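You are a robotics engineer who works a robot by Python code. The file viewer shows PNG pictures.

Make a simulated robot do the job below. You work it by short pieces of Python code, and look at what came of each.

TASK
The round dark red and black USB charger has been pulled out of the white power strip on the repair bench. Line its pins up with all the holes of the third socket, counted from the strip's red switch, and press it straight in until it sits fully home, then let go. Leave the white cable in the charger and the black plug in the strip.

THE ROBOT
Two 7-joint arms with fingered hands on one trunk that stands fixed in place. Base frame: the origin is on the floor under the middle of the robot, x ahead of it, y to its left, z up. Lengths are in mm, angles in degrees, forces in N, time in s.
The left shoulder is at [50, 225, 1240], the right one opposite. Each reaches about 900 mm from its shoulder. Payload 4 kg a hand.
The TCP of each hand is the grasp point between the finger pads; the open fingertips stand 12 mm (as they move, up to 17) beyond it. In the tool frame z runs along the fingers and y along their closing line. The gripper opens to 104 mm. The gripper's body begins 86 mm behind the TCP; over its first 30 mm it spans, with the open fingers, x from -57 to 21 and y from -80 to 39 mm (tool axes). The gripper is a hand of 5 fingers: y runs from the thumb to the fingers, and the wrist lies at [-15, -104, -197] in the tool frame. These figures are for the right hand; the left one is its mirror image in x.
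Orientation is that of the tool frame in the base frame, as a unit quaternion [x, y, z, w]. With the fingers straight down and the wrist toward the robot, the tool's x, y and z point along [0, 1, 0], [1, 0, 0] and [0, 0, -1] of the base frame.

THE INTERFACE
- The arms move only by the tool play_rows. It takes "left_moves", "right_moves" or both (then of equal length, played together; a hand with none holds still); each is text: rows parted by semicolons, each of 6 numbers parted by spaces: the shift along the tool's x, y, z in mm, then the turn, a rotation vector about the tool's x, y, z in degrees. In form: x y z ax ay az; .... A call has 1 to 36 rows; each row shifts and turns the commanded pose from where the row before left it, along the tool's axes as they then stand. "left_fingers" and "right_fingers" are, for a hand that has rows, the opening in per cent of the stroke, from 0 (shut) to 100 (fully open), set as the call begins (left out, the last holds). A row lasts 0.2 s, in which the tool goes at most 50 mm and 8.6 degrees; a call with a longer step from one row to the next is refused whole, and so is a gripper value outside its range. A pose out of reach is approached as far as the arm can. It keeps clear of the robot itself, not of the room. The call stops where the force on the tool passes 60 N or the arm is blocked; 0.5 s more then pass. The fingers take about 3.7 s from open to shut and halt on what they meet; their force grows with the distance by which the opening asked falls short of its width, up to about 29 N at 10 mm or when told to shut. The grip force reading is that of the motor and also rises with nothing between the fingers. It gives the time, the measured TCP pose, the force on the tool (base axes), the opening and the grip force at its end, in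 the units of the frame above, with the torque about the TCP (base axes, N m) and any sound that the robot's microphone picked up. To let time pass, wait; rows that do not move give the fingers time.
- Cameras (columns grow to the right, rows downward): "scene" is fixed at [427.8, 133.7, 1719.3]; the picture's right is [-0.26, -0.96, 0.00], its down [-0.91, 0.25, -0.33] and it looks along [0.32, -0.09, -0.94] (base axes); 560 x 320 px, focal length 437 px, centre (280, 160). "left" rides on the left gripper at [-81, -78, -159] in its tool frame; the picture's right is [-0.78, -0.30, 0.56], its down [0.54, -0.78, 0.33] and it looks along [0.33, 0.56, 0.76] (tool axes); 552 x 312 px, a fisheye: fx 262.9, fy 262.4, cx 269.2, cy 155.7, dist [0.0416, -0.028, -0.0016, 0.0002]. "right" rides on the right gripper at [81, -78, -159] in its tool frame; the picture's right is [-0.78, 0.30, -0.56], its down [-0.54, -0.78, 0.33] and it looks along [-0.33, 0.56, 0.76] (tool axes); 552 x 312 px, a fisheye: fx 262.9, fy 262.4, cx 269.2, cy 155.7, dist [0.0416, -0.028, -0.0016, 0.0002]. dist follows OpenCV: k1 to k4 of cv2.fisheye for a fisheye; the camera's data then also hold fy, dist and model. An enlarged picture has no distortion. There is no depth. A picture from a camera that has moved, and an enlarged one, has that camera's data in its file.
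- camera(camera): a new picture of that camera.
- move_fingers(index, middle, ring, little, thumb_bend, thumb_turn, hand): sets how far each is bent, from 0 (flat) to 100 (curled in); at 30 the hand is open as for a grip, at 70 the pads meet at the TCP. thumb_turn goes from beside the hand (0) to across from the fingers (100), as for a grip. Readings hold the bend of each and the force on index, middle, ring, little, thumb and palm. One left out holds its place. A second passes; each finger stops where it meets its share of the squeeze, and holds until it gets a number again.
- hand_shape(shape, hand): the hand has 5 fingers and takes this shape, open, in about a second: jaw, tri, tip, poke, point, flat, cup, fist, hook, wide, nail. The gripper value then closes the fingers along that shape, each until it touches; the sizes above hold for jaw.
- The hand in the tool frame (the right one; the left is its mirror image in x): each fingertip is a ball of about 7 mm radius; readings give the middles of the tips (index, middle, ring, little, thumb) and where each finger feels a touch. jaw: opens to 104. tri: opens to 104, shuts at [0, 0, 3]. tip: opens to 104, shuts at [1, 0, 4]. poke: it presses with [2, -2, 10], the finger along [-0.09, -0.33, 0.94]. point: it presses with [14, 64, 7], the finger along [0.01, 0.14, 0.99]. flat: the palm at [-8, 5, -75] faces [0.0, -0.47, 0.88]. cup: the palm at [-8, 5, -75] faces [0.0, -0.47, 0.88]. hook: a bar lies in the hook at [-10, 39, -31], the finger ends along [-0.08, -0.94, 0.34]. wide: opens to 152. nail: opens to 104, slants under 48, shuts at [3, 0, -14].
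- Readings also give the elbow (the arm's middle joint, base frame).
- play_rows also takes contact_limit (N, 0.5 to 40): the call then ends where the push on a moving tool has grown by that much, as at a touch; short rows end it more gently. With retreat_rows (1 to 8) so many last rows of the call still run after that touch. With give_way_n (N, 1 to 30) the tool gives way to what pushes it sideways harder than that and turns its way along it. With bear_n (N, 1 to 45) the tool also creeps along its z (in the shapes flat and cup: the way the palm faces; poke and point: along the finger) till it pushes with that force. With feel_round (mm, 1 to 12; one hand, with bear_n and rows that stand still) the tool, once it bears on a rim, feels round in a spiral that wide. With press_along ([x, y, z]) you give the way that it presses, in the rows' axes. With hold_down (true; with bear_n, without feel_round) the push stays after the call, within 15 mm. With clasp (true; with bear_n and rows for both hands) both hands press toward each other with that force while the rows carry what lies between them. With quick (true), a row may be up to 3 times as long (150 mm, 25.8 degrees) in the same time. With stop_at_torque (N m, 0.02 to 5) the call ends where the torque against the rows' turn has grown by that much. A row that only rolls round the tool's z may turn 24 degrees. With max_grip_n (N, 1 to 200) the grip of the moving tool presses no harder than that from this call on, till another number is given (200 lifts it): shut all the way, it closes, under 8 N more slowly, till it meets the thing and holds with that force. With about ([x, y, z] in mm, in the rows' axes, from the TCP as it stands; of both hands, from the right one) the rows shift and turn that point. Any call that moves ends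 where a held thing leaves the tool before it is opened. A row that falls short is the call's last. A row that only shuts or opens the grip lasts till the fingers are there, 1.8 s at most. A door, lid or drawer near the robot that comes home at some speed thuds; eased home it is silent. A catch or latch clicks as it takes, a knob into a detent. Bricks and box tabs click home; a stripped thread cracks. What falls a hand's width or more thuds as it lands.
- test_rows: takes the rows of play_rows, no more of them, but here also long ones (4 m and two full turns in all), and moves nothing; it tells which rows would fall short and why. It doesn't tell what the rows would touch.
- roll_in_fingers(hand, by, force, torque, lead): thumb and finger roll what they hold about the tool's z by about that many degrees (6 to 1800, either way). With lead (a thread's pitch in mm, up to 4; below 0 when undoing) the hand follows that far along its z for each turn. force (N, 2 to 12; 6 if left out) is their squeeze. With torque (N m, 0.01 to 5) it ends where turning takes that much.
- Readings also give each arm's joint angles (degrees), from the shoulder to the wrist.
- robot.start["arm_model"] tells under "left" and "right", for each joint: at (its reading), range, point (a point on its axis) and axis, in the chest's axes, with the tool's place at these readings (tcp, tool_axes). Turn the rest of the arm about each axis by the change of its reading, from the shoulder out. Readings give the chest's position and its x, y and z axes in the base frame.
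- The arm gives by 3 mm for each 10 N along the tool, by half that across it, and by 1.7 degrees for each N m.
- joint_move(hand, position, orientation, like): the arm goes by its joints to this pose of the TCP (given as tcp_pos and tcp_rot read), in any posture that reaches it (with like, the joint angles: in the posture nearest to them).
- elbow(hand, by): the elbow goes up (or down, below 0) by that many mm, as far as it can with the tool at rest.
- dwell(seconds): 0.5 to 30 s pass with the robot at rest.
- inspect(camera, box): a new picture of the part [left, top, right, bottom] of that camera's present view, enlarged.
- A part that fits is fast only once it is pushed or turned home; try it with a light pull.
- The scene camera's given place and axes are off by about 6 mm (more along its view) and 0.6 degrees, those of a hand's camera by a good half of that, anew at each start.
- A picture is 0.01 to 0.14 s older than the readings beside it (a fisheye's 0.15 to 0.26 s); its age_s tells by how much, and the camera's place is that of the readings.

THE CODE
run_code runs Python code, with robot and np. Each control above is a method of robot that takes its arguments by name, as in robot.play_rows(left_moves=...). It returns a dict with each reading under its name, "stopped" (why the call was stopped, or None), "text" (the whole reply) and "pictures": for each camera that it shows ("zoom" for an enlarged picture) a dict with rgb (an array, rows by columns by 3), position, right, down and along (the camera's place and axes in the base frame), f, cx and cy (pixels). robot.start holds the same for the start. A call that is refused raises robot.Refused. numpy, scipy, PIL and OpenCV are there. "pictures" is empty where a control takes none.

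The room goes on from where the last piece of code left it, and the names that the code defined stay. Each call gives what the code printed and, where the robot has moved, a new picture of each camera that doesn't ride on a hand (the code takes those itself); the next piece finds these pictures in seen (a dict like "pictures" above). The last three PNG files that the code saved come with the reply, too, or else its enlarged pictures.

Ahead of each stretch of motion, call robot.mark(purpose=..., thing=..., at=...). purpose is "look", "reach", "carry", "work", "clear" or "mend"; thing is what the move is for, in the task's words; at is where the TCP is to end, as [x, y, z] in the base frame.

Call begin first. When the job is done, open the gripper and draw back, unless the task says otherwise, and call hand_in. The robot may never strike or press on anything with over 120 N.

Request:
begin()

```text
The code runs in /workdir/runs/start0.
time_s: 0.0
left_tcp_pos: [558.7, 311.4, 1090.9]
left_tcp_rot: [0.665, 0.746, 0.001, -0.001]
left_contact_force: [-0.1, 0.2, 0.5]
left_wrist_torque: [0.03, 0.0, 0.06]
left_grip_width: 103.3
left_finger_force: 0.1
left_shape: jaw
left_bend: [30.0, 30.0, 30.0, 30.0, 30.0, 97.0]
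left_finger forces: [0.0, 0.0, 0.0, 0.1, 0.0, 0.1]
left_fingertips: [[-6.6, 57.6, 3.2], [11.4, 59.0, 3.8], [28.4, 60.2, -0.3], [43.0, 55.9, -19.5], [-0.2, -59.5, 2.3]]
left_joint angles: [59.6, 57.8, -42.5, 111.6, 53.8, -90.0, 45.6]
left_elbow: [228.0, 511.8, 1153.5]
right_tcp_pos: [571.5, -163.9, 999.2]
right_tcp_rot: [0.666, 0.746, 0.0, 0.0]
right_contact_force: [-0.3, -0.8, -0.3]
right_wrist_torque: [-0.01, 0.0, -0.02]
right_grip_width: 103.5
right_finger_force: 0.1
right_shape: jaw
right_bend: [30.0, 30.0, 30.0, 30.0, 30.0, 97.0]
right_finger forces: [0.1, 0.1, 0.1, 0.1, 0.0, 0.1]
right_fingertips: [[5.8, 58.4, 3.4], [-10.8, 59.1, 4.3], [-28.0, 58.8, -0.4], [-43.1, 57.3, -19.1], [-0.2, -59.2, 2.5]]
right_joint angles: [53.6, 40.1, -50.4, 110.0, 40.5, -85.6, 45.4]
right_elbow: [285.1, -439.9, 1084.4]
chest position: [0.9, -0.2, 1239.3]
chest axes: [[1.0, 0.0, 0.0], [0.0, 1.0, 0.0], [0.0, 0.0, 1.0]]
at 0 s; pictures: scene
```

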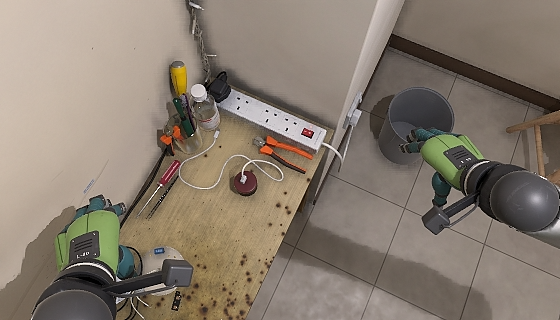

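```python
from PIL import Image
import json
print(robot.start.keys())
print(robot.start['arm_model'])
def save(p,name):
    Image.fromarray(p['rgb']).save(name)
r=robot.inspect(camera='scene',box=[190,60,350,160]); z1=r['pictures']['zoom']; save(z1,'a.png')
print({k:v for k,v in z1.items() if k!='rgb'}, z1['rgb'].shape)
r=robot.inspect(camera='scene',box=[200,145,300,205]); z2=r['pictures']['zoom']; save(z2,'b.png')
r=robot.inspect(camera='scene',box=[100,50,380,260]); z3=r['pictures']['zoom']; save(z3,'c.png')
print({k:v for k,v in robot.start['pictures']['scene'].items() if k!='rgb'})
```

```text
dict_keys(['stopped', 'text', 'time_s', 'left_tcp_pos', 'left_tcp_rot', 'left_contact_force', 'left_wrist_torque', 'left_grip_width', 'left_finger_force', 'left_shape', 'left_bend', 'left_finger forces', 'left_fingertips', 'left_joint angles', 'left_elbow', 'right_tcp_pos', 'right_tcp_rot', 'right_contact_force', 'right_wrist_torque', 'right_grip_width', 'right_finger_force', 'right_shape', 'right_bend', 'right_finger forces', 'right_fingertips', 'right_joint angles', 'right_elbow', 'chest position', 'chest axes', 'pictures', 'arm_model'])
{'left': {'at': [59.56, 57.76, -42.49, 111.56, 53.83, -90.02, 45.61], 'range': [[-66.0, 170.0], [-23.0, 147.0], [-147.0, 147.0], [2.0, 144.0], [-164.0, 164.0], [-115.0, 115.0], [-172.0, 172.0]], 'point': [[50.0, 155.0, 0.0], [50.0, 225.0, 0.0], [98.3, 313.8, -28.4], [228.3, 513.8, -87.7], [310.5, 458.7, -45.7], [453.3, 313.7, 48.9], [486.2, 317.5, 5.0]], 'axis': [[0.0, -1.0, 0.0], [0.5066, 0.0, 0.8622], [-0.46, -0.8458, 0.2703], [0.1955, -0.3934, -0.8984], [-0.6366, 0.6459, -0.4214], [-0.4869, -0.7603, -0.4299], [-0.5978, -0.0688, 0.7987]], 'slides': [False, False, False, False, False, False, False], 'tcp': [558.8, 310.8, -148.4], 'tool_axes':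 [[-0.1144, 0.9934, -0.0001], [0.9934, 0.1144, -0.0001], [-0.0001, -0.0001, -1.0]]}, 'right': {'at': [53.63, 40.1, -50.44, 110.0, 40.51, -85.62, 45.44], 'range': [[-66.0, 170.0], [-23.0, 147.0], [-147.0, 147.0], [2.0, 144.0], [-164.0, 164.0], [-115.0, 115.0], [-172.0, 172.0]], 'point': [[50.0, -155.0, 0.0], [50.0, -225.0, 0.0], [114.7, -292.6, -47.6], [281.1, -438.7, -154.4], [352.9, -364.9, -123.4], [469.6, -191.2, -42.6], [502.5, -187.4, -86.5]], 'axis': [[0.0, -1.0, 0.0], [-0.5931, 0.0, -0.8052], [0.6159, -0.6441, -0.4536], [0.127, -0.4871, 0.8641], [0.5201, 0.7745, 0.3602], [0.6452, -0.6325, 0.4285], [0.5978, 0.0687, -0.7987]], 'slides': [False, False, False, False, False, False, False], 'tcp': [571.7, -164.3, -239.8], 'tool_axes': [[-0.1138, 0.9935, 0.0003], [0.9935, 0.1138, -0.0001], [-0.0002, 0.0003, -1.0]]}}
{'position': array([ 427.8,  133.7, 1719.3]), 'right': array([-0.2626, -0.9649,  0.    ]), 'down': array([-0.9119,  0.2481, -0.327 ]), 'along': array([ 0.3156, -0.0859, -0.945 ]), 'f': 1397.2, 'cx': 312.0, 'cy': 320.0, 'age_s': 0.098} (320, 560, 3)
{'position': array([ 427.8,  133.7, 1719.3]), 'right': array([-0.2626, -0.9649,  0.    ]), 'down': array([-0.9119,  0.2481, -0.327 ]), 'along': array([ 0.3156, -0.0859, -0.945 ]), 'f': 436.6, 'cx': 280.0, 'cy': 160.0, 'age_s': 0.098}
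at 0 s; pictures: a.png, b.png, c.png
```

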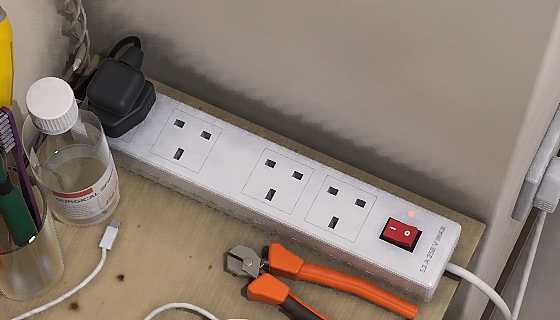

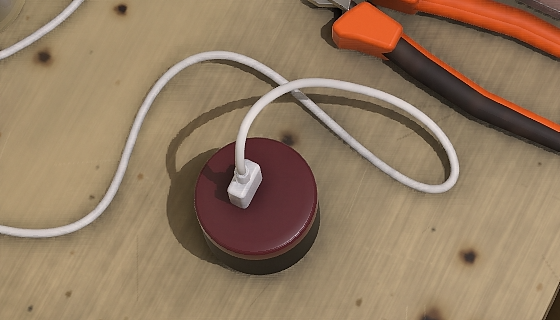

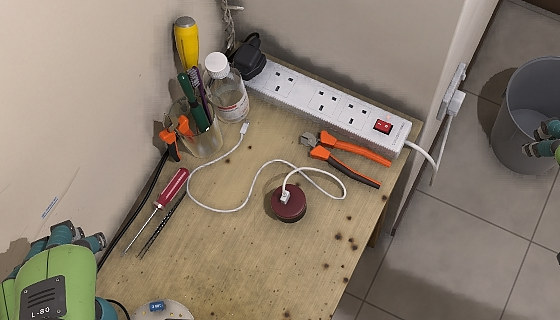

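```python
pl=robot.camera(camera='left')['pictures']['left']; pr=robot.camera(camera='right')['pictures']['right']
Image.fromarray(pl['rgb']).resize((1104,624),Image.LANCZOS).save('a.png')
Image.fromarray(pr['rgb']).resize((1104,624),Image.LANCZOS).save('b.png')
for p in (pl,pr): print({k:v for k,v in p.items() if k!='rgb'})
```

```text
{'position': array([ 491.3,  221.3, 1250.2]), 'right': array([-0.2069, -0.8051, -0.5558]), 'down': array([-0.8324,  0.4434, -0.3323]), 'along': array([ 0.514 ,  0.3939, -0.762 ]), 'f': 262.9, 'cx': 269.2, 'cy': 155.7, 'fy': 262.4, 'dist': array([ 0.0416, -0.028 , -0.0016,  0.0002]), 'model': 'fisheye', 'age_s': 0.222}
{'position': array([ 483.3,  -93.2, 1159.7]), 'right': array([ 0.3824, -0.7368,  0.5576]), 'down': array([-0.7111, -0.62  , -0.3315]), 'along': array([ 0.59  , -0.2698, -0.761 ]), 'f': 262.9, 'cx': 269.2, 'cy': 155.7, 'fy': 262.4, 'dist': array([ 0.0416, -0.028 , -0.0016,  0.0002]), 'model': 'fisheye', 'age_s': 0.208}
at 0 s; pictures: a.png, b.png
```

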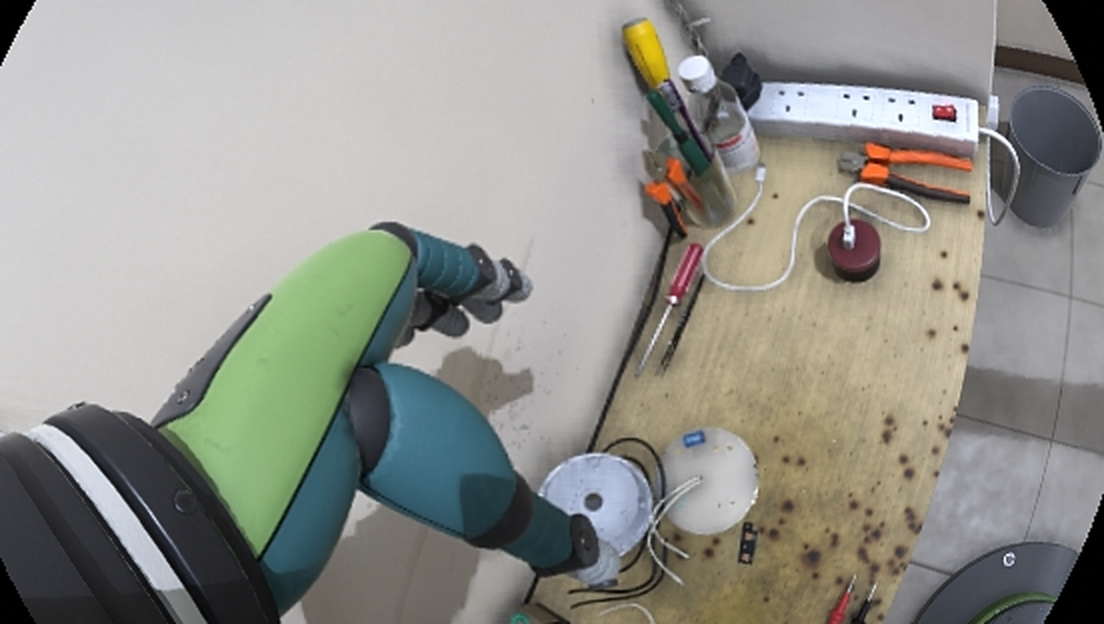

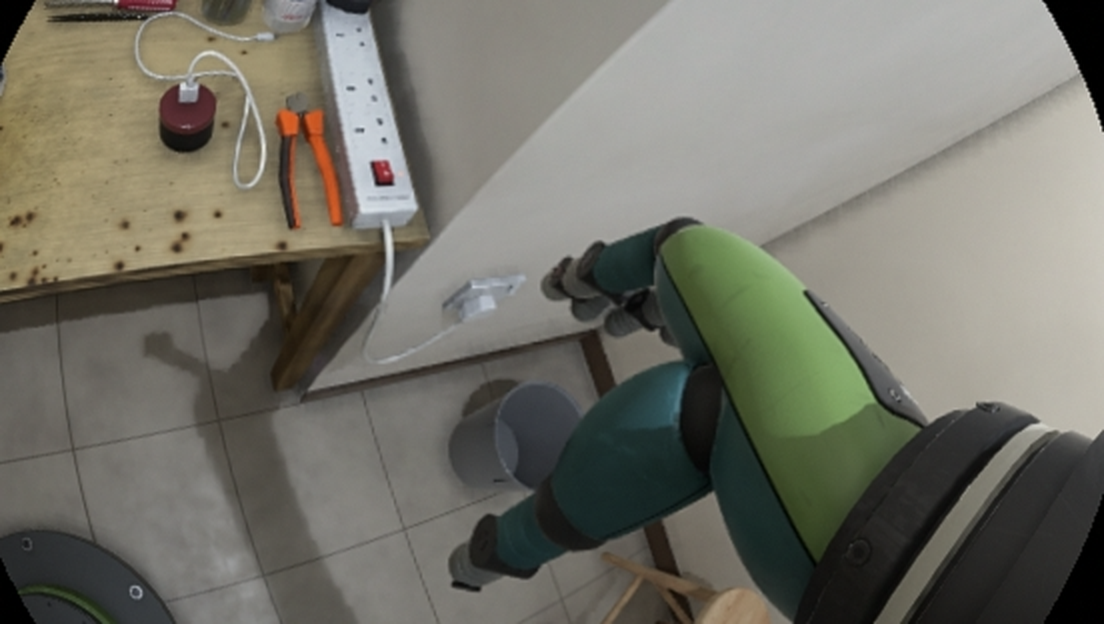

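```python
def insp(cam,box,name=None,scale=2):
    p=robot.inspect(camera=cam,box=box)['pictures']['zoom']
    if name:
        im=Image.fromarray(p['rgb']); im.resize((im.width*scale,im.height*scale),Image.LANCZOS).save(name)
    return p
def info(p): return {k:v for k,v in p.items() if k!='rgb'}, p['rgb'].shape
cR=insp('right',[60,25,130,85],'a.png'); print(info(cR))
cL=insp('left',[390,95,465,150],'b.png'); print(info(cL))
cS=insp('scene',[215,160,275,205],'c.png'); print(info(cS))
```

```text
({'position': array([ 483.3,  -93.2, 1159.7]), 'right': array([ 0.3824, -0.7368,  0.5576]), 'down': array([-0.7111, -0.62  , -0.3315]), 'along': array([ 0.59  , -0.2698, -0.761 ]), 'f': 1036.2, 'cx': 1166.9, 'cy': 797.8, 'age_s': 0.208}, (552, 552, 3))
({'position': array([ 491.3,  221.3, 1250.2]), 'right': array([-0.2069, -0.8051, -0.5558]), 'down': array([-0.8324,  0.4434, -0.3323]), 'along': array([ 0.514 ,  0.3939, -0.762 ]), 'f': 1275.4, 'cx': -626.1, 'cy': 473.8, 'age_s': 0.222}, (552, 552, 3))
({'position': array([ 427.8,  133.7, 1719.3]), 'right': array([-0.2626, -0.9649,  0.    ]), 'down': array([-0.9119,  0.2481, -0.327 ]), 'along': array([ 0.3156, -0.0859, -0.945 ]), 'f': 3104.8, 'cx': 528.9, 'cy': 0.0, 'age_s': 0.098}, (320, 560, 3))
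at 0 s; pictures: a.png, b.png, c.png
```

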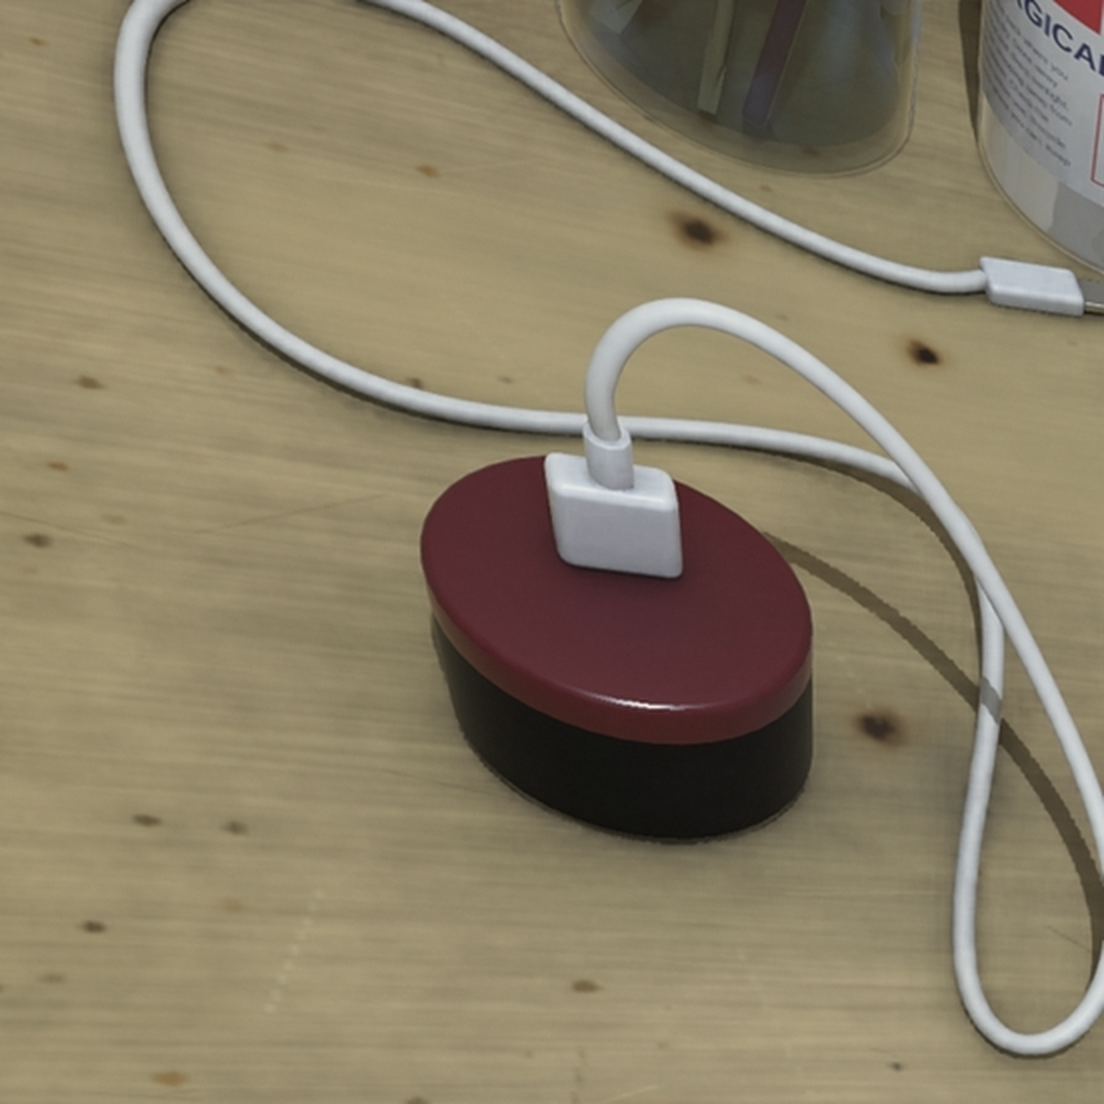

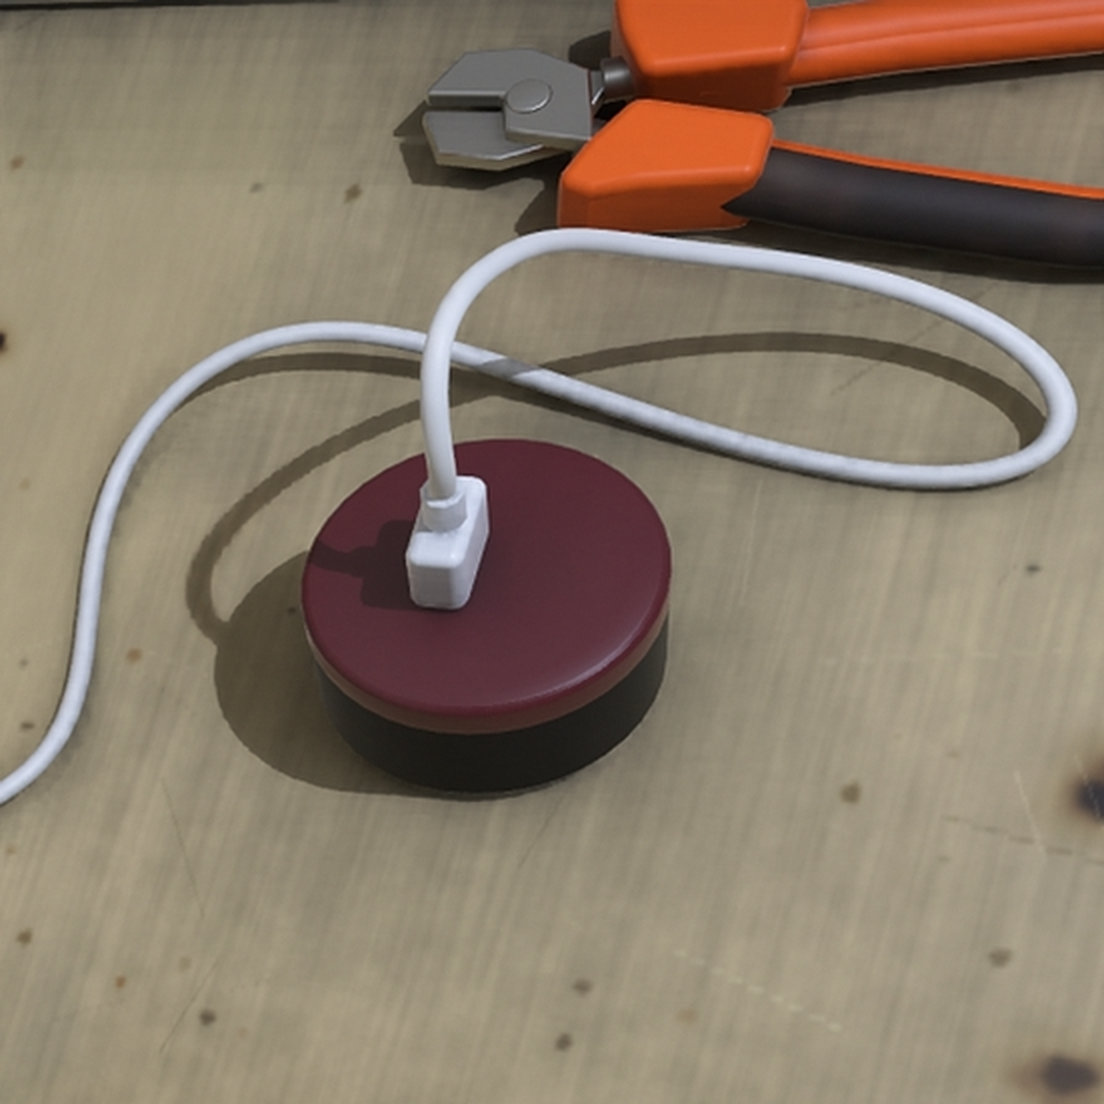

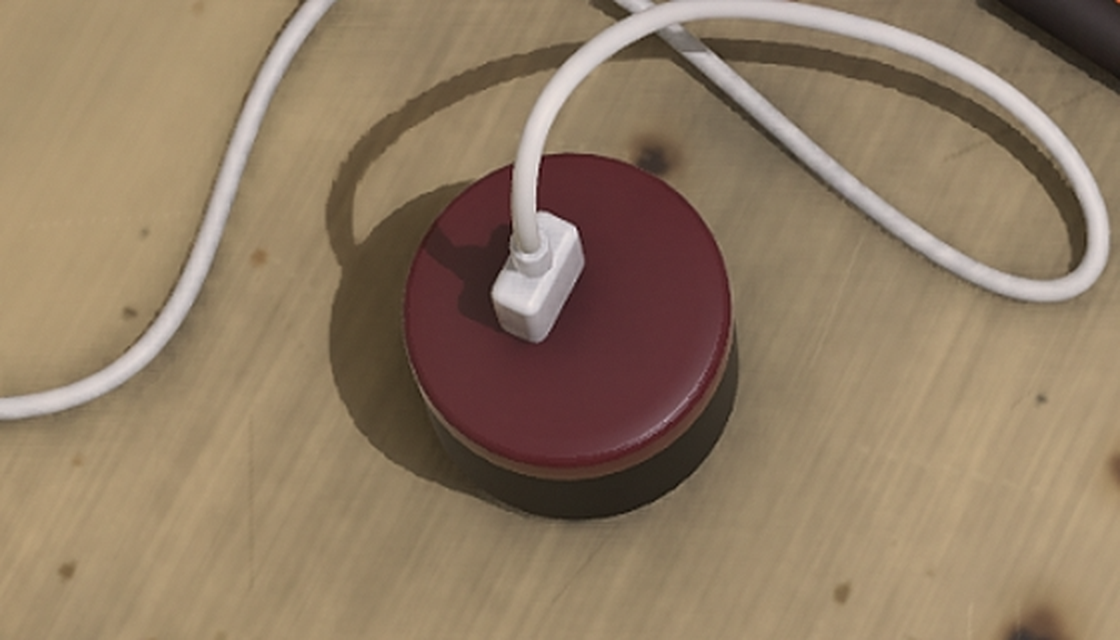

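```python
sR=insp('right',[150,0,215,75],'a.png'); print(info(sR))
sL=insp('left',[370,25,470,75],'b.png'); print(info(sL))
sS=insp('scene',[225,85,305,135],'c.png'); print(info(sS))
```

```text
({'position': array([ 483.3,  -93.2, 1159.7]), 'right': array([ 0.3824, -0.7368,  0.5576]), 'down': array([-0.7111, -0.62  , -0.3315]), 'along': array([ 0.59  , -0.2698, -0.761 ]), 'f': 1381.2, 'cx': 804.2, 'cy': 994.7, 'age_s': 0.208}, (552, 552, 3))
({'position': array([ 491.3,  221.3, 1250.2]), 'right': array([-0.2069, -0.8051, -0.5558]), 'down': array([-0.8324,  0.4434, -0.3323]), 'along': array([ 0.514 ,  0.3939, -0.762 ]), 'f': 863.9, 'cx': -357.7, 'cy': 715.8, 'age_s': 0.222}, (552, 552, 3))
({'position': array([ 427.8,  133.7, 1719.3]), 'right': array([-0.2626, -0.9649,  0.    ]), 'down': array([-0.9119,  0.2481, -0.327 ]), 'along': array([ 0.3156, -0.0859, -0.945 ]), 'f': 2794.3, 'cx': 376.0, 'cy': 480.0, 'age_s': 0.098}, (320, 560, 3))
at 0 s; pictures: a.png, b.png, c.png
```

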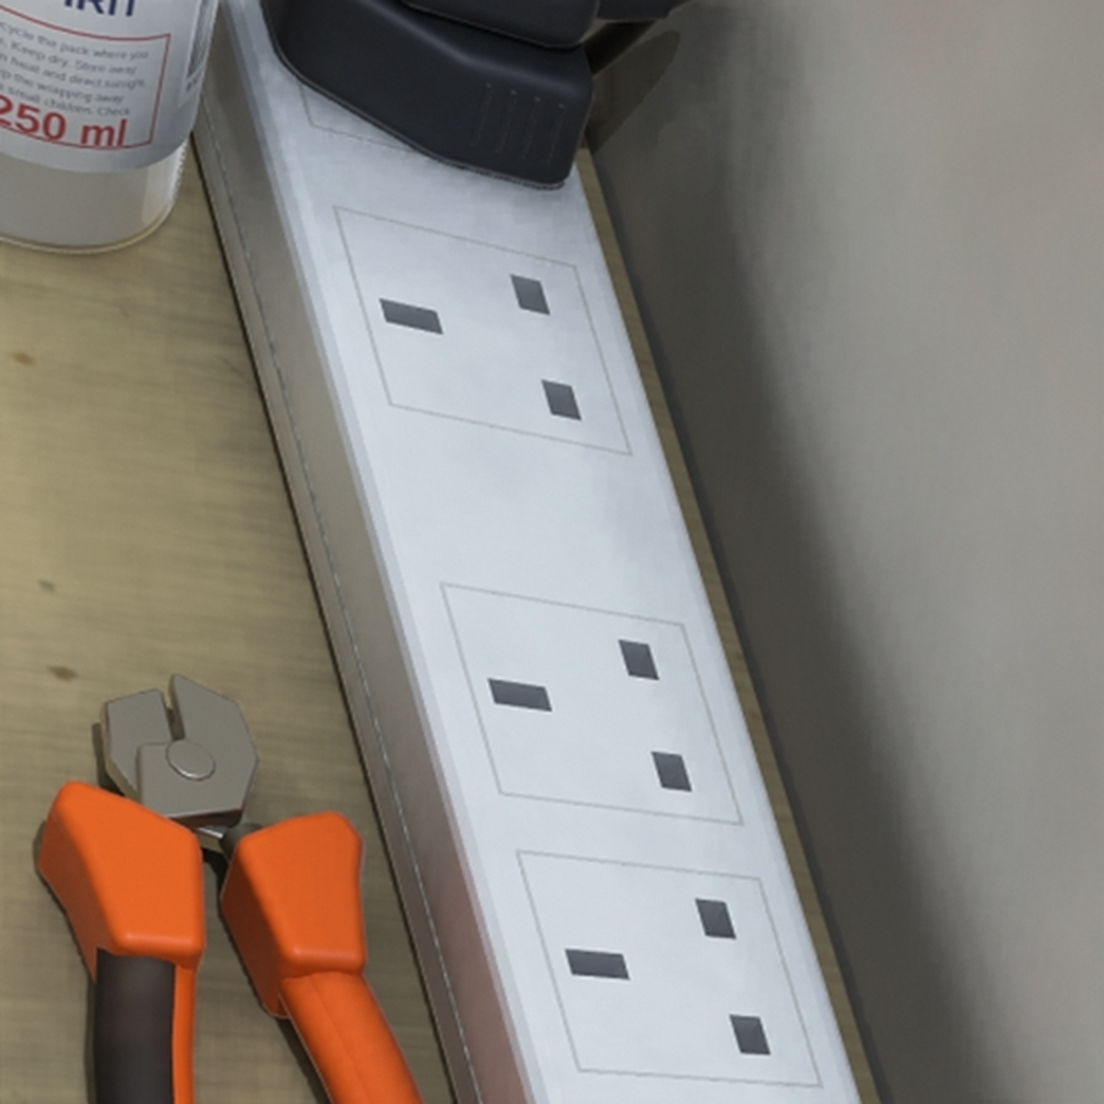

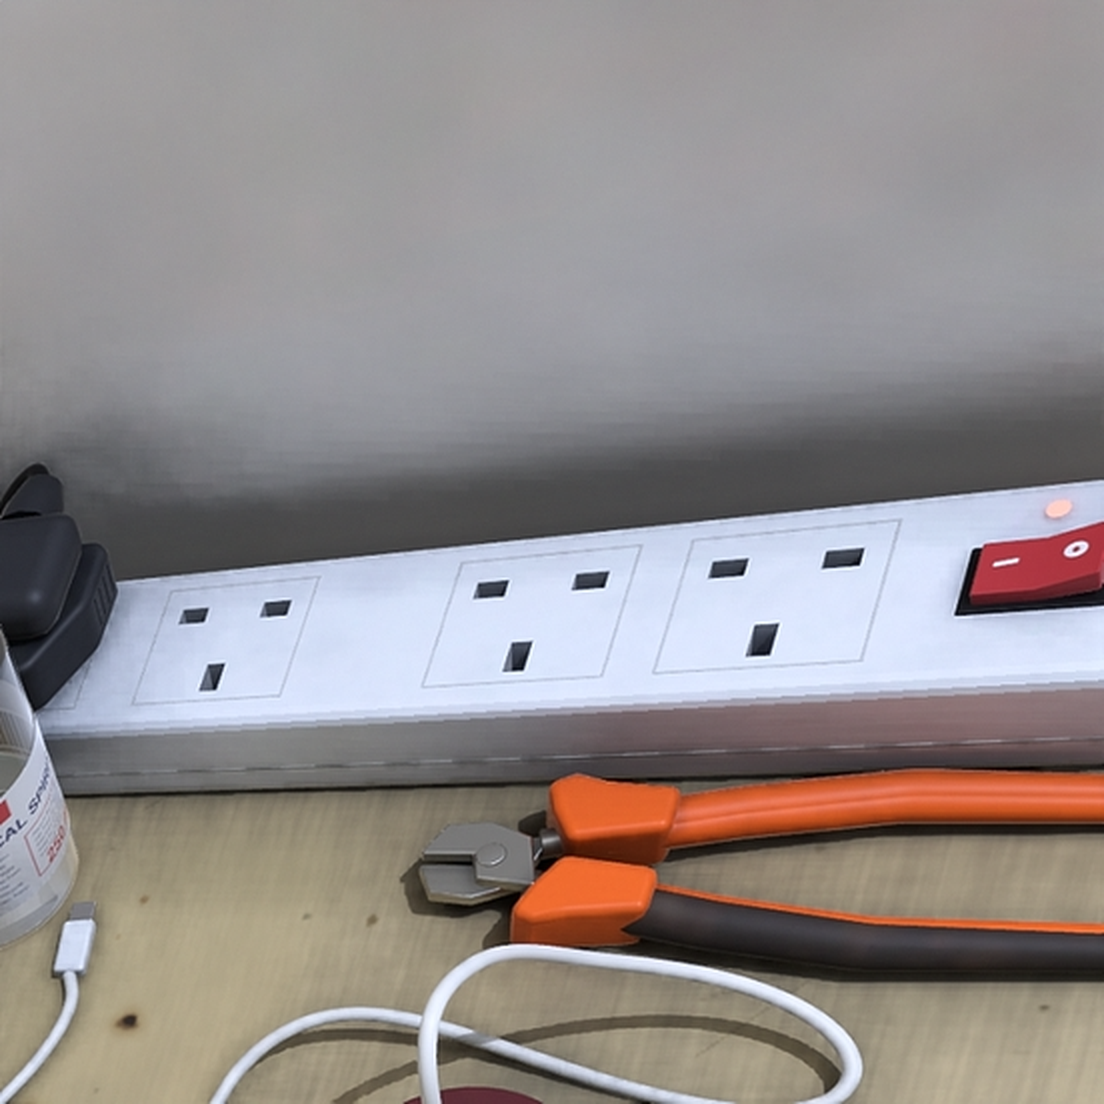

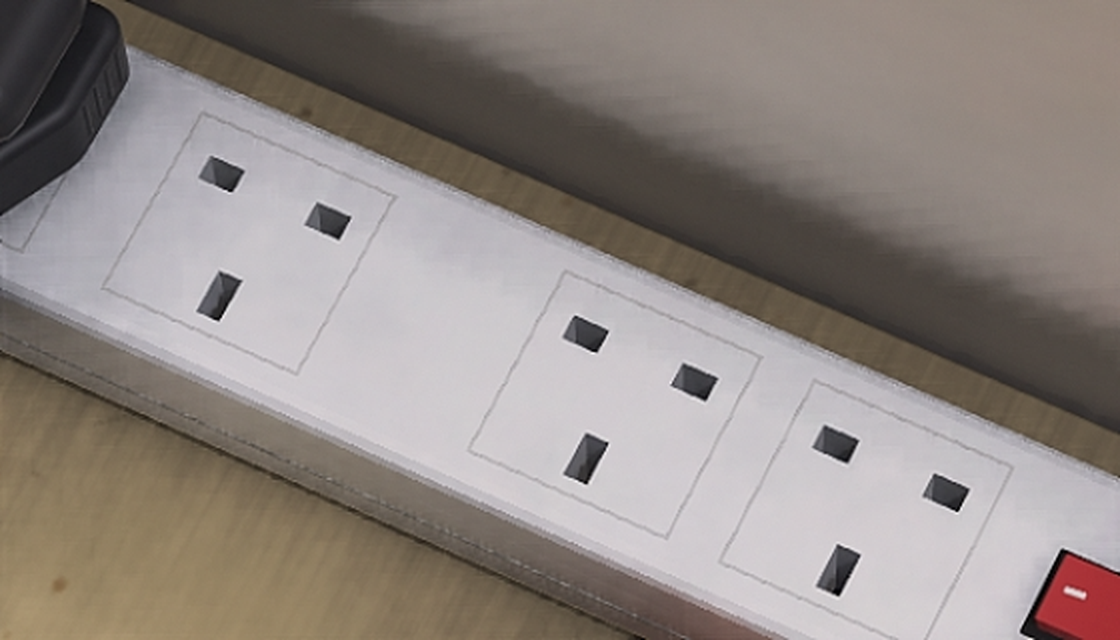

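```python
from scipy.spatial.transform import Rotation as Rot
from scipy.optimize import least_squares
np.set_printoptions(precision=2,suppress=True,linewidth=150)
def ray(p,u,v,s=2):
    u=u/s; v=v/s
    d=p['right']*(u-p['cx'])/p['f']+p['down']*(v-p['cy'])/p['f']+p['along']
    return np.array(p['position'],float), d/np.linalg.norm(d)
def tri(rays):
    A=np.zeros((3,3));b=np.zeros(3)
    for o,d in rays:
        M=np.eye(3)-np.outer(d,d);A+=M;b+=M@o
    X=np.linalg.solve(A,b)
    return X,[np.linalg.norm(np.cross(X-o,d)) for o,d in rays]
obs={
'E3':[('R',sR,411,316),('L',sL,211,677),('S',sS,219,295)],
'L3':[('R',sR,530,294),('L',sL,193,615),('S',sS,221,174)],
'R3':[('R',sR,561,400),('L',sL,275,608),('S',sS,328,220)],
'E2':[('R',sR,520,695),('L',sL,517,657),('S',sS,586,458)],
'L2':[('R',sR,638,660),('L',sL,491,589),('S',sS,586,334)],
'R2':[('R',sR,671,771),('L',sL,590,580),('S',sS,694,382)],
'E1':[('R',sR,597,964),('L',sL,762,639),('S',sS,838,570)],
'L1':[('R',sR,715,918),('L',sL,727,568),('S',sS,836,443)],
'R1':[('R',sR,749,1035),('L',sL,843,558),('S',sS,946,492)],
'tA':[('R',cR,924,353),('L',sL,127,1021),('S',z1,242,556)],
'tB':[('R',cR,877,726),('S',cS,653,156)],
'tC':[('R',cR,584,987),('L',cL,850,792),('S',cS,842,592)],
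'tD':[('R',cR,896,1066),('L',cL,1033,568),('S',cS,1041,398)],
'tE':[('R',cR,37,540),('L',cL,207,1017),('S',cS,67,570)],
'boot':[('R',cR,606,432),('L',cL,443,492),('S',cS,529,250)],
}
P={}
for k,o in obs.items():
    X,e=tri([ray(p,u,v) for c,p,u,v in o]); P[k]=X; print(k,X,np.array(e))
```

```text
E3 [887.98 106.5  781.53] [1.5  5.15 5.18]
L3 [912.29 100.27 781.68] [1.34 5.11 5.03]
R3 [897.71  83.26 781.67] [1.3  5.12 5.14]
E2 [838.16  48.96 781.97] [1.03 5.06 5.42]
L2 [862.43  42.67 782.1 ] [1.01 5.   5.28]
R2 [847.77  25.85 782.35] [0.93 4.91 5.34]
E1 [804.51  10.16 782.6 ] [1.15 4.79 5.56]
L1 [829.12   3.96 782.33] [0.92 4.77 5.33]
R1 [814.28 -12.98 782.52] [0.99 4.79 5.52]
tA [816.82 170.52 747.08] [2.   5.06 5.55]
tB [744.39 117.75 737.12] [2.82 2.82]
tC [658.67 101.14 748.95] [2.83 4.62 6.7 ]
tD [681.55  62.07 749.01] [2.4  4.64 6.49]
tE [679.48 210.11 737.94] [11.02 18.98 27.13]
boot [706.95 135.92 816.19] [1.83 4.84 5.86]
at 0 s; pictures: none, as the robot has not moved
```

```python
def pose(r,h):
    return np.array(r[h+'_tcp_pos'],float), Rot.from_quat(r[h+'_tcp_rot'])
def row(p0,R0,p1,R1):
    d=R0.inv().apply(p1-p0); w=(R0.inv()*R1).as_rotvec(degrees=True)
    return np.r_[d,w]
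def fmt(rows): return '; '.join(' '.join('%.3f'%x for x in r) for r in rows)
st=robot.start
for h in ('left','right'):
    p0,R0=pose(st,h)
    for tgt in ([705,130,790],[897,99,800]):
        t=robot.test_rows(**{h+'_moves':fmt([row(p0,R0,np.array(tgt,float),R0)])})
        print(h,tgt,t['text'])
```

```text
left [705, 130, 790] every row is in reach
left fingertips at the last pose, as now bent (base frame): [[763.0, 129.0, 788.0], [762.0, 146.0, 787.0], [761.0, 163.0, 791.0], [757.0, 178.0, 810.0], [646.0, 122.0, 789.0]]
left [897, 99, 800] left hand would fall short: row 1 (row 1: the arm is stretched; short by 125.0 mm and 0.0 degrees; no clear posture reaches the last pose from here)
left fingertips at the last pose, as now bent (base frame): [[955.0, 98.0, 798.0], [954.0, 115.0, 797.0], [953.0, 132.0, 801.0], [949.0, 147.0, 820.0], [838.0, 91.0, 799.0]]
right [705, 130, 790] right hand would fall short: row 1 (row 1: the arm would meet the robot's body; short by 13.0 mm and 0.0 degrees; no clear posture reaches the last pose from here)
right fingertips at the last pose, as now bent (base frame): [[762.0, 142.0, 788.0], [765.0, 125.0, 787.0], [767.0, 109.0, 791.0], [766.0, 93.0, 810.0], [646.0, 123.0, 789.0]]
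right [897, 99, 800] right hand would fall short: row 1 (row 1: the arm is stretched; short by 166.0 mm and 0.0 degrees; no clear posture reaches the last pose from here)
right fingertips at the last pose, as now bent (base frame): [[954.0, 112.0, 798.0], [957.0, 95.0, 797.0], [959.0, 78.0, 801.0], [958.0, 63.0, 820.0], [838.0, 92.0, 799.0]]
at 0 s; pictures: scene
```

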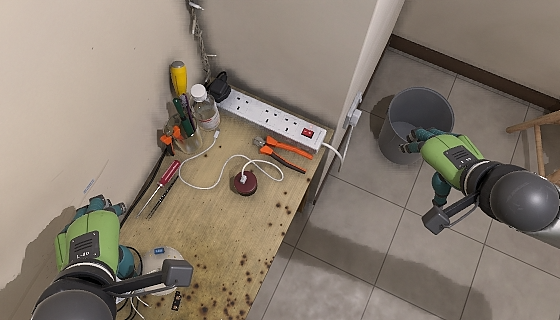

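```python
Rdown=Rot.from_matrix(np.array([[0,1,0],[1,0,0],[0,0,-1]]).T)
def Rz(a): return Rot.from_euler('z',a,degrees=True)
def Ry(a): return Rot.from_euler('y',a,degrees=True)
def Rx(a): return Rot.from_euler('x',a,degrees=True)
for h in ('left','right'):
    p0,R0=pose(st,h)
    for tilt in (15,25,35,45):
        R1=Rz(-8 if h=='left' else 20)*Ry(-tilt)*Rdown
        t=robot.test_rows(**{h+'_moves':fmt([row(p0,R0,np.array([897,99,800.]),R1)])})
        w=np.array([897,99,800.])+R1.apply([15 if h=='left' else -15,-104,-197])
        print(h,tilt,np.linalg.norm(w-[50,225 if h=='left' else -225,1240]),t['text'].split('\n')[0])
q1=insp('scene',[290,90,380,180],'a.png')
q2=insp('scene',[170,0,260,130],'b.png')
q3=insp('right',[140,70,270,200],'c.png')
```

```text
left 15 757.2332401221862 left hand would fall short: row 1 (row 1: the arm is stretched; short by 91.0 mm and 4.0 degrees; no clear posture reaches the last pose from here)
left 25 744.368519138143 left hand would fall short: row 1 (row 1: the arm is stretched; short by 75.0 mm and 4.0 degrees; no clear posture reaches the last pose from here)
left 35 740.0017176739063 left hand would fall short: row 1 (row 1: the arm is stretched; short by 67.0 mm and 5.0 degrees; no clear posture reaches the last pose from here)
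left 45 744.4147233563316 left hand would fall short: row 1 (row 1: the arm is stretched; short by 73.0 mm and 7.0 degrees; no clear posture reaches the last pose from here)
right 15 804.3555761972075 right hand would fall short: row 1 (row 1: the arm is stretched; short by 138.0 mm and 6.0 degrees; no clear posture reaches the last pose from here)
right 25 790.5949531728846 right hand would fall short: row 1 (row 1: the arm is stretched; short by 123.0 mm and 8.0 degrees; no clear posture reaches the last pose from here)
right 35 785.1577712199008 right hand would fall short: row 1 (row 1: the arm is stretched; short by 112.0 mm and 9.0 degrees; no clear posture reaches the last pose from here)
right 45 788.3814140204968 right hand would fall short: row 1 (row 1: the arm is stretched; short by 111.0 mm and 11.0 degrees; no clear posture reaches the last pose from here)
at 0 s; pictures: scene, a.png, b.png, c.png
```

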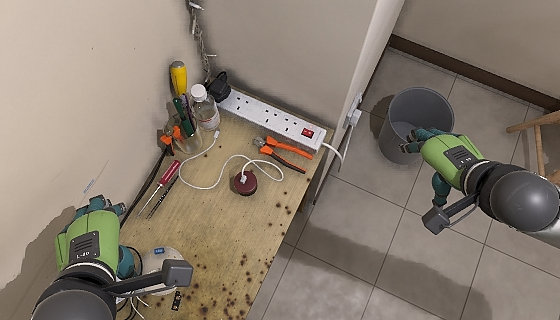

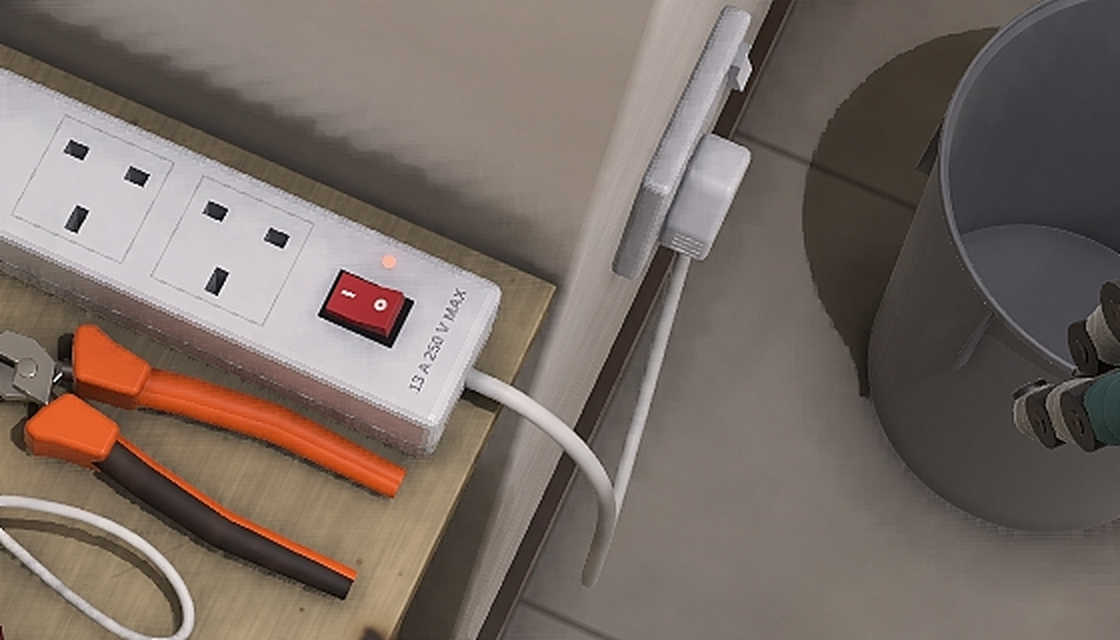

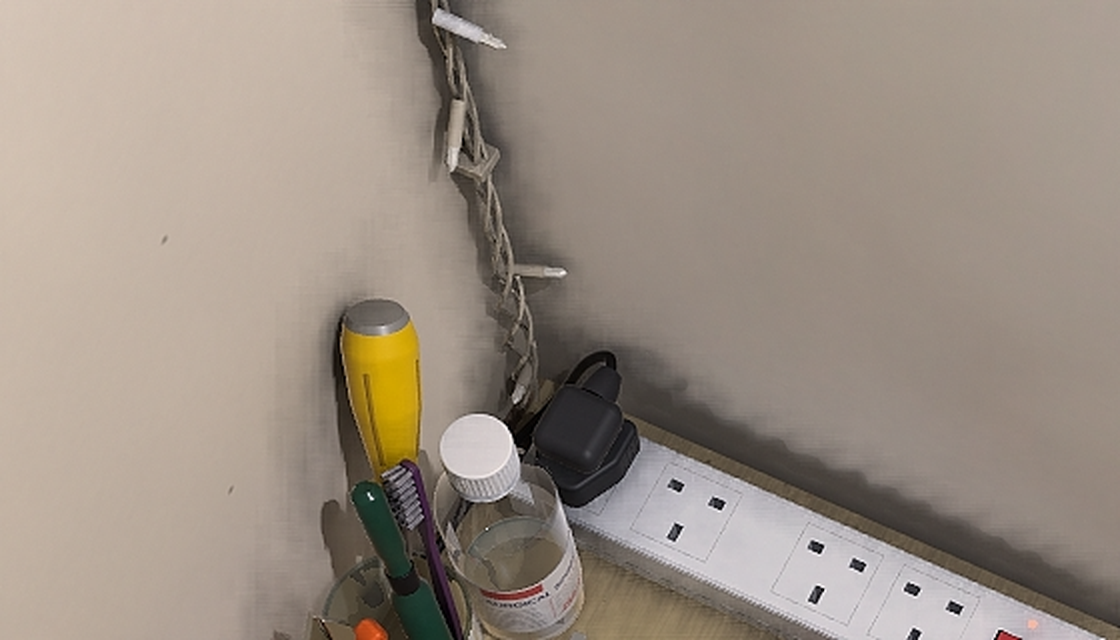

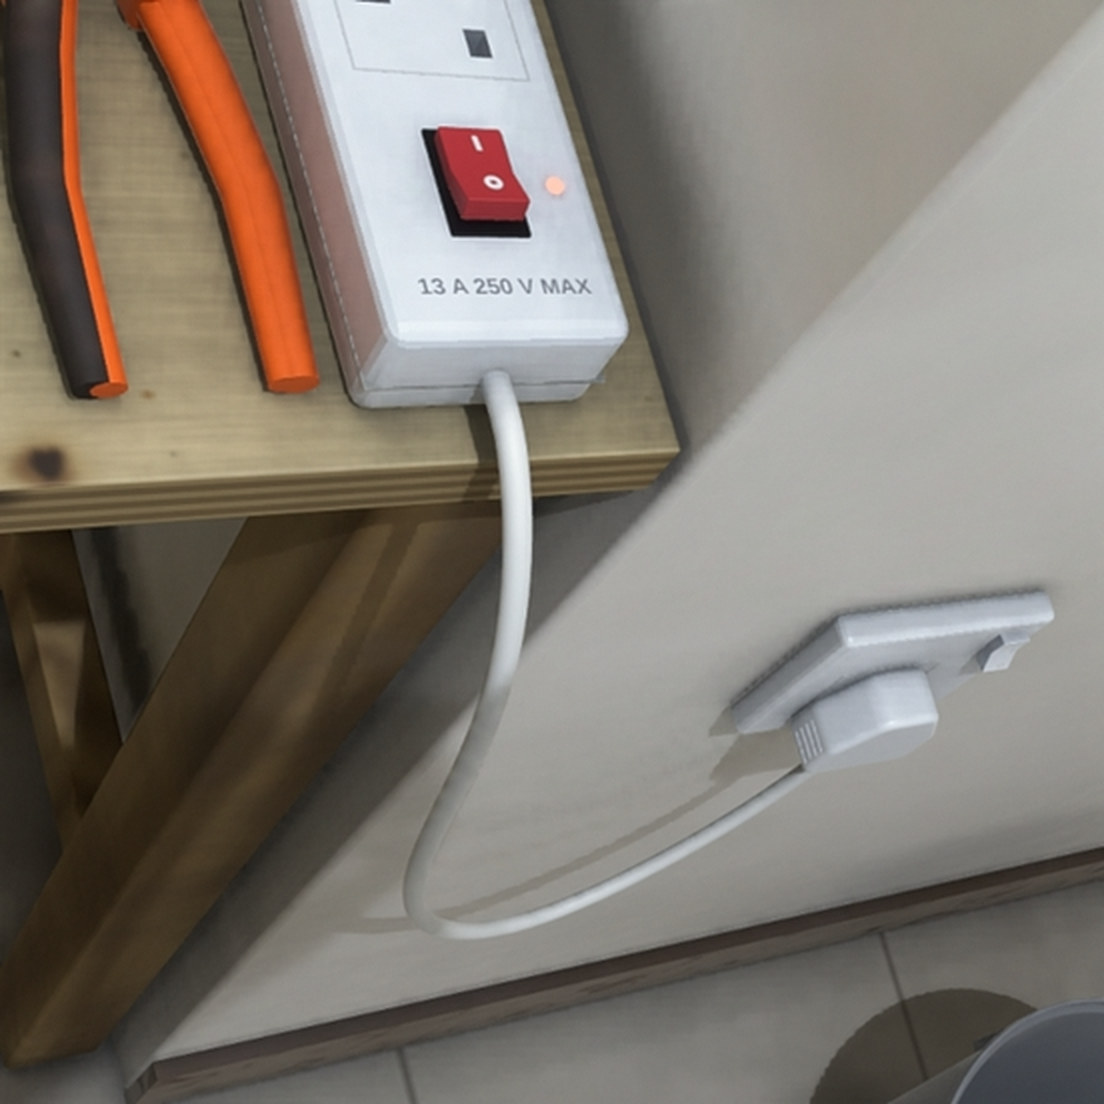

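```python
SH={'left':np.array([50,225,1240.]),'right':np.array([50,-225,1240.])}
WR={'left':np.array([15,-104,-197.]),'right':np.array([-15,-104,-197.])}
AM=st['arm_model']
def fk(h,q):
    m=AM[h]; T=np.eye(4)
    pts=[]
    for i in range(7):
        ax=np.array(m['axis'][i]); ax/=np.linalg.norm(ax); pt=np.array(m['point'][i])
        pts.append(T[:3,:3]@pt+T[:3,3]+[0,0,1239.3])
        R=Rot.from_rotvec(ax*np.radians(q[i]-m['at'][i])).as_matrix()
        Ti=np.eye(4);Ti[:3,:3]=R;Ti[:3,3]=pt-R@pt
        T=T@Ti
    return T[:3,:3]@np.array(m['tcp'])+T[:3,3]+[0,0,1239.3], Rot.from_matrix(T[:3,:3]@np.array(m['tool_axes']).T), np.array(pts)
for e in (2,5,10,15,20,25,30,35):
    q=list(AM['left']['at']);q[3]=e
    p,R,pts=fk('left',q); print(e,np.linalg.norm(pts[5]-pts[1]))
h='left';p0,R0=pose(st,h)
R1=Rz(-8)*Ry(-35)*Rdown
d=np.array([897,99,800.])-SH[h]; d/=np.linalg.norm(d)
for L in (880,885,890,895,900,905,910):
    tg=SH[h]+L*d
    t=robot.test_rows(left_moves=fmt([row(p0,R0,tg,R1)]))
    print(L,np.linalg.norm(tg+R1.apply(WR[h])-SH[h]),t['text'].split('\n')[0])
q4=insp('left',[315,5,400,125],'a.png')
q5=insp('right',[95,0,200,40],'b.png')
q6=insp('scene',[150,60,250,170],'c.png')
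```

```text
2 680.6142727701715
5 681.117684736749
10 680.9202234205857
15 679.4277014426709
20 676.6429672419017
25 672.5713355841643
30 667.2205777419341
35 660.6009071519292
880 657.268335304292 every row is in reach
885 662.2673031863914 every row is in reach
890 667.2662865347507 every row is in reach
895 672.2652850043473 every row is in reach
900 677.2642982603445 every row is in reach
905 682.2633259777176 every row is in reach
910 687.2623678408979 left hand would fall short: row 1 (row 1: the arm is stretched; short by 11.0 mm and 1.0 degrees; no clear posture reaches the last pose from here)
at 0 s; pictures: scene, a.png, b.png, c.png
```

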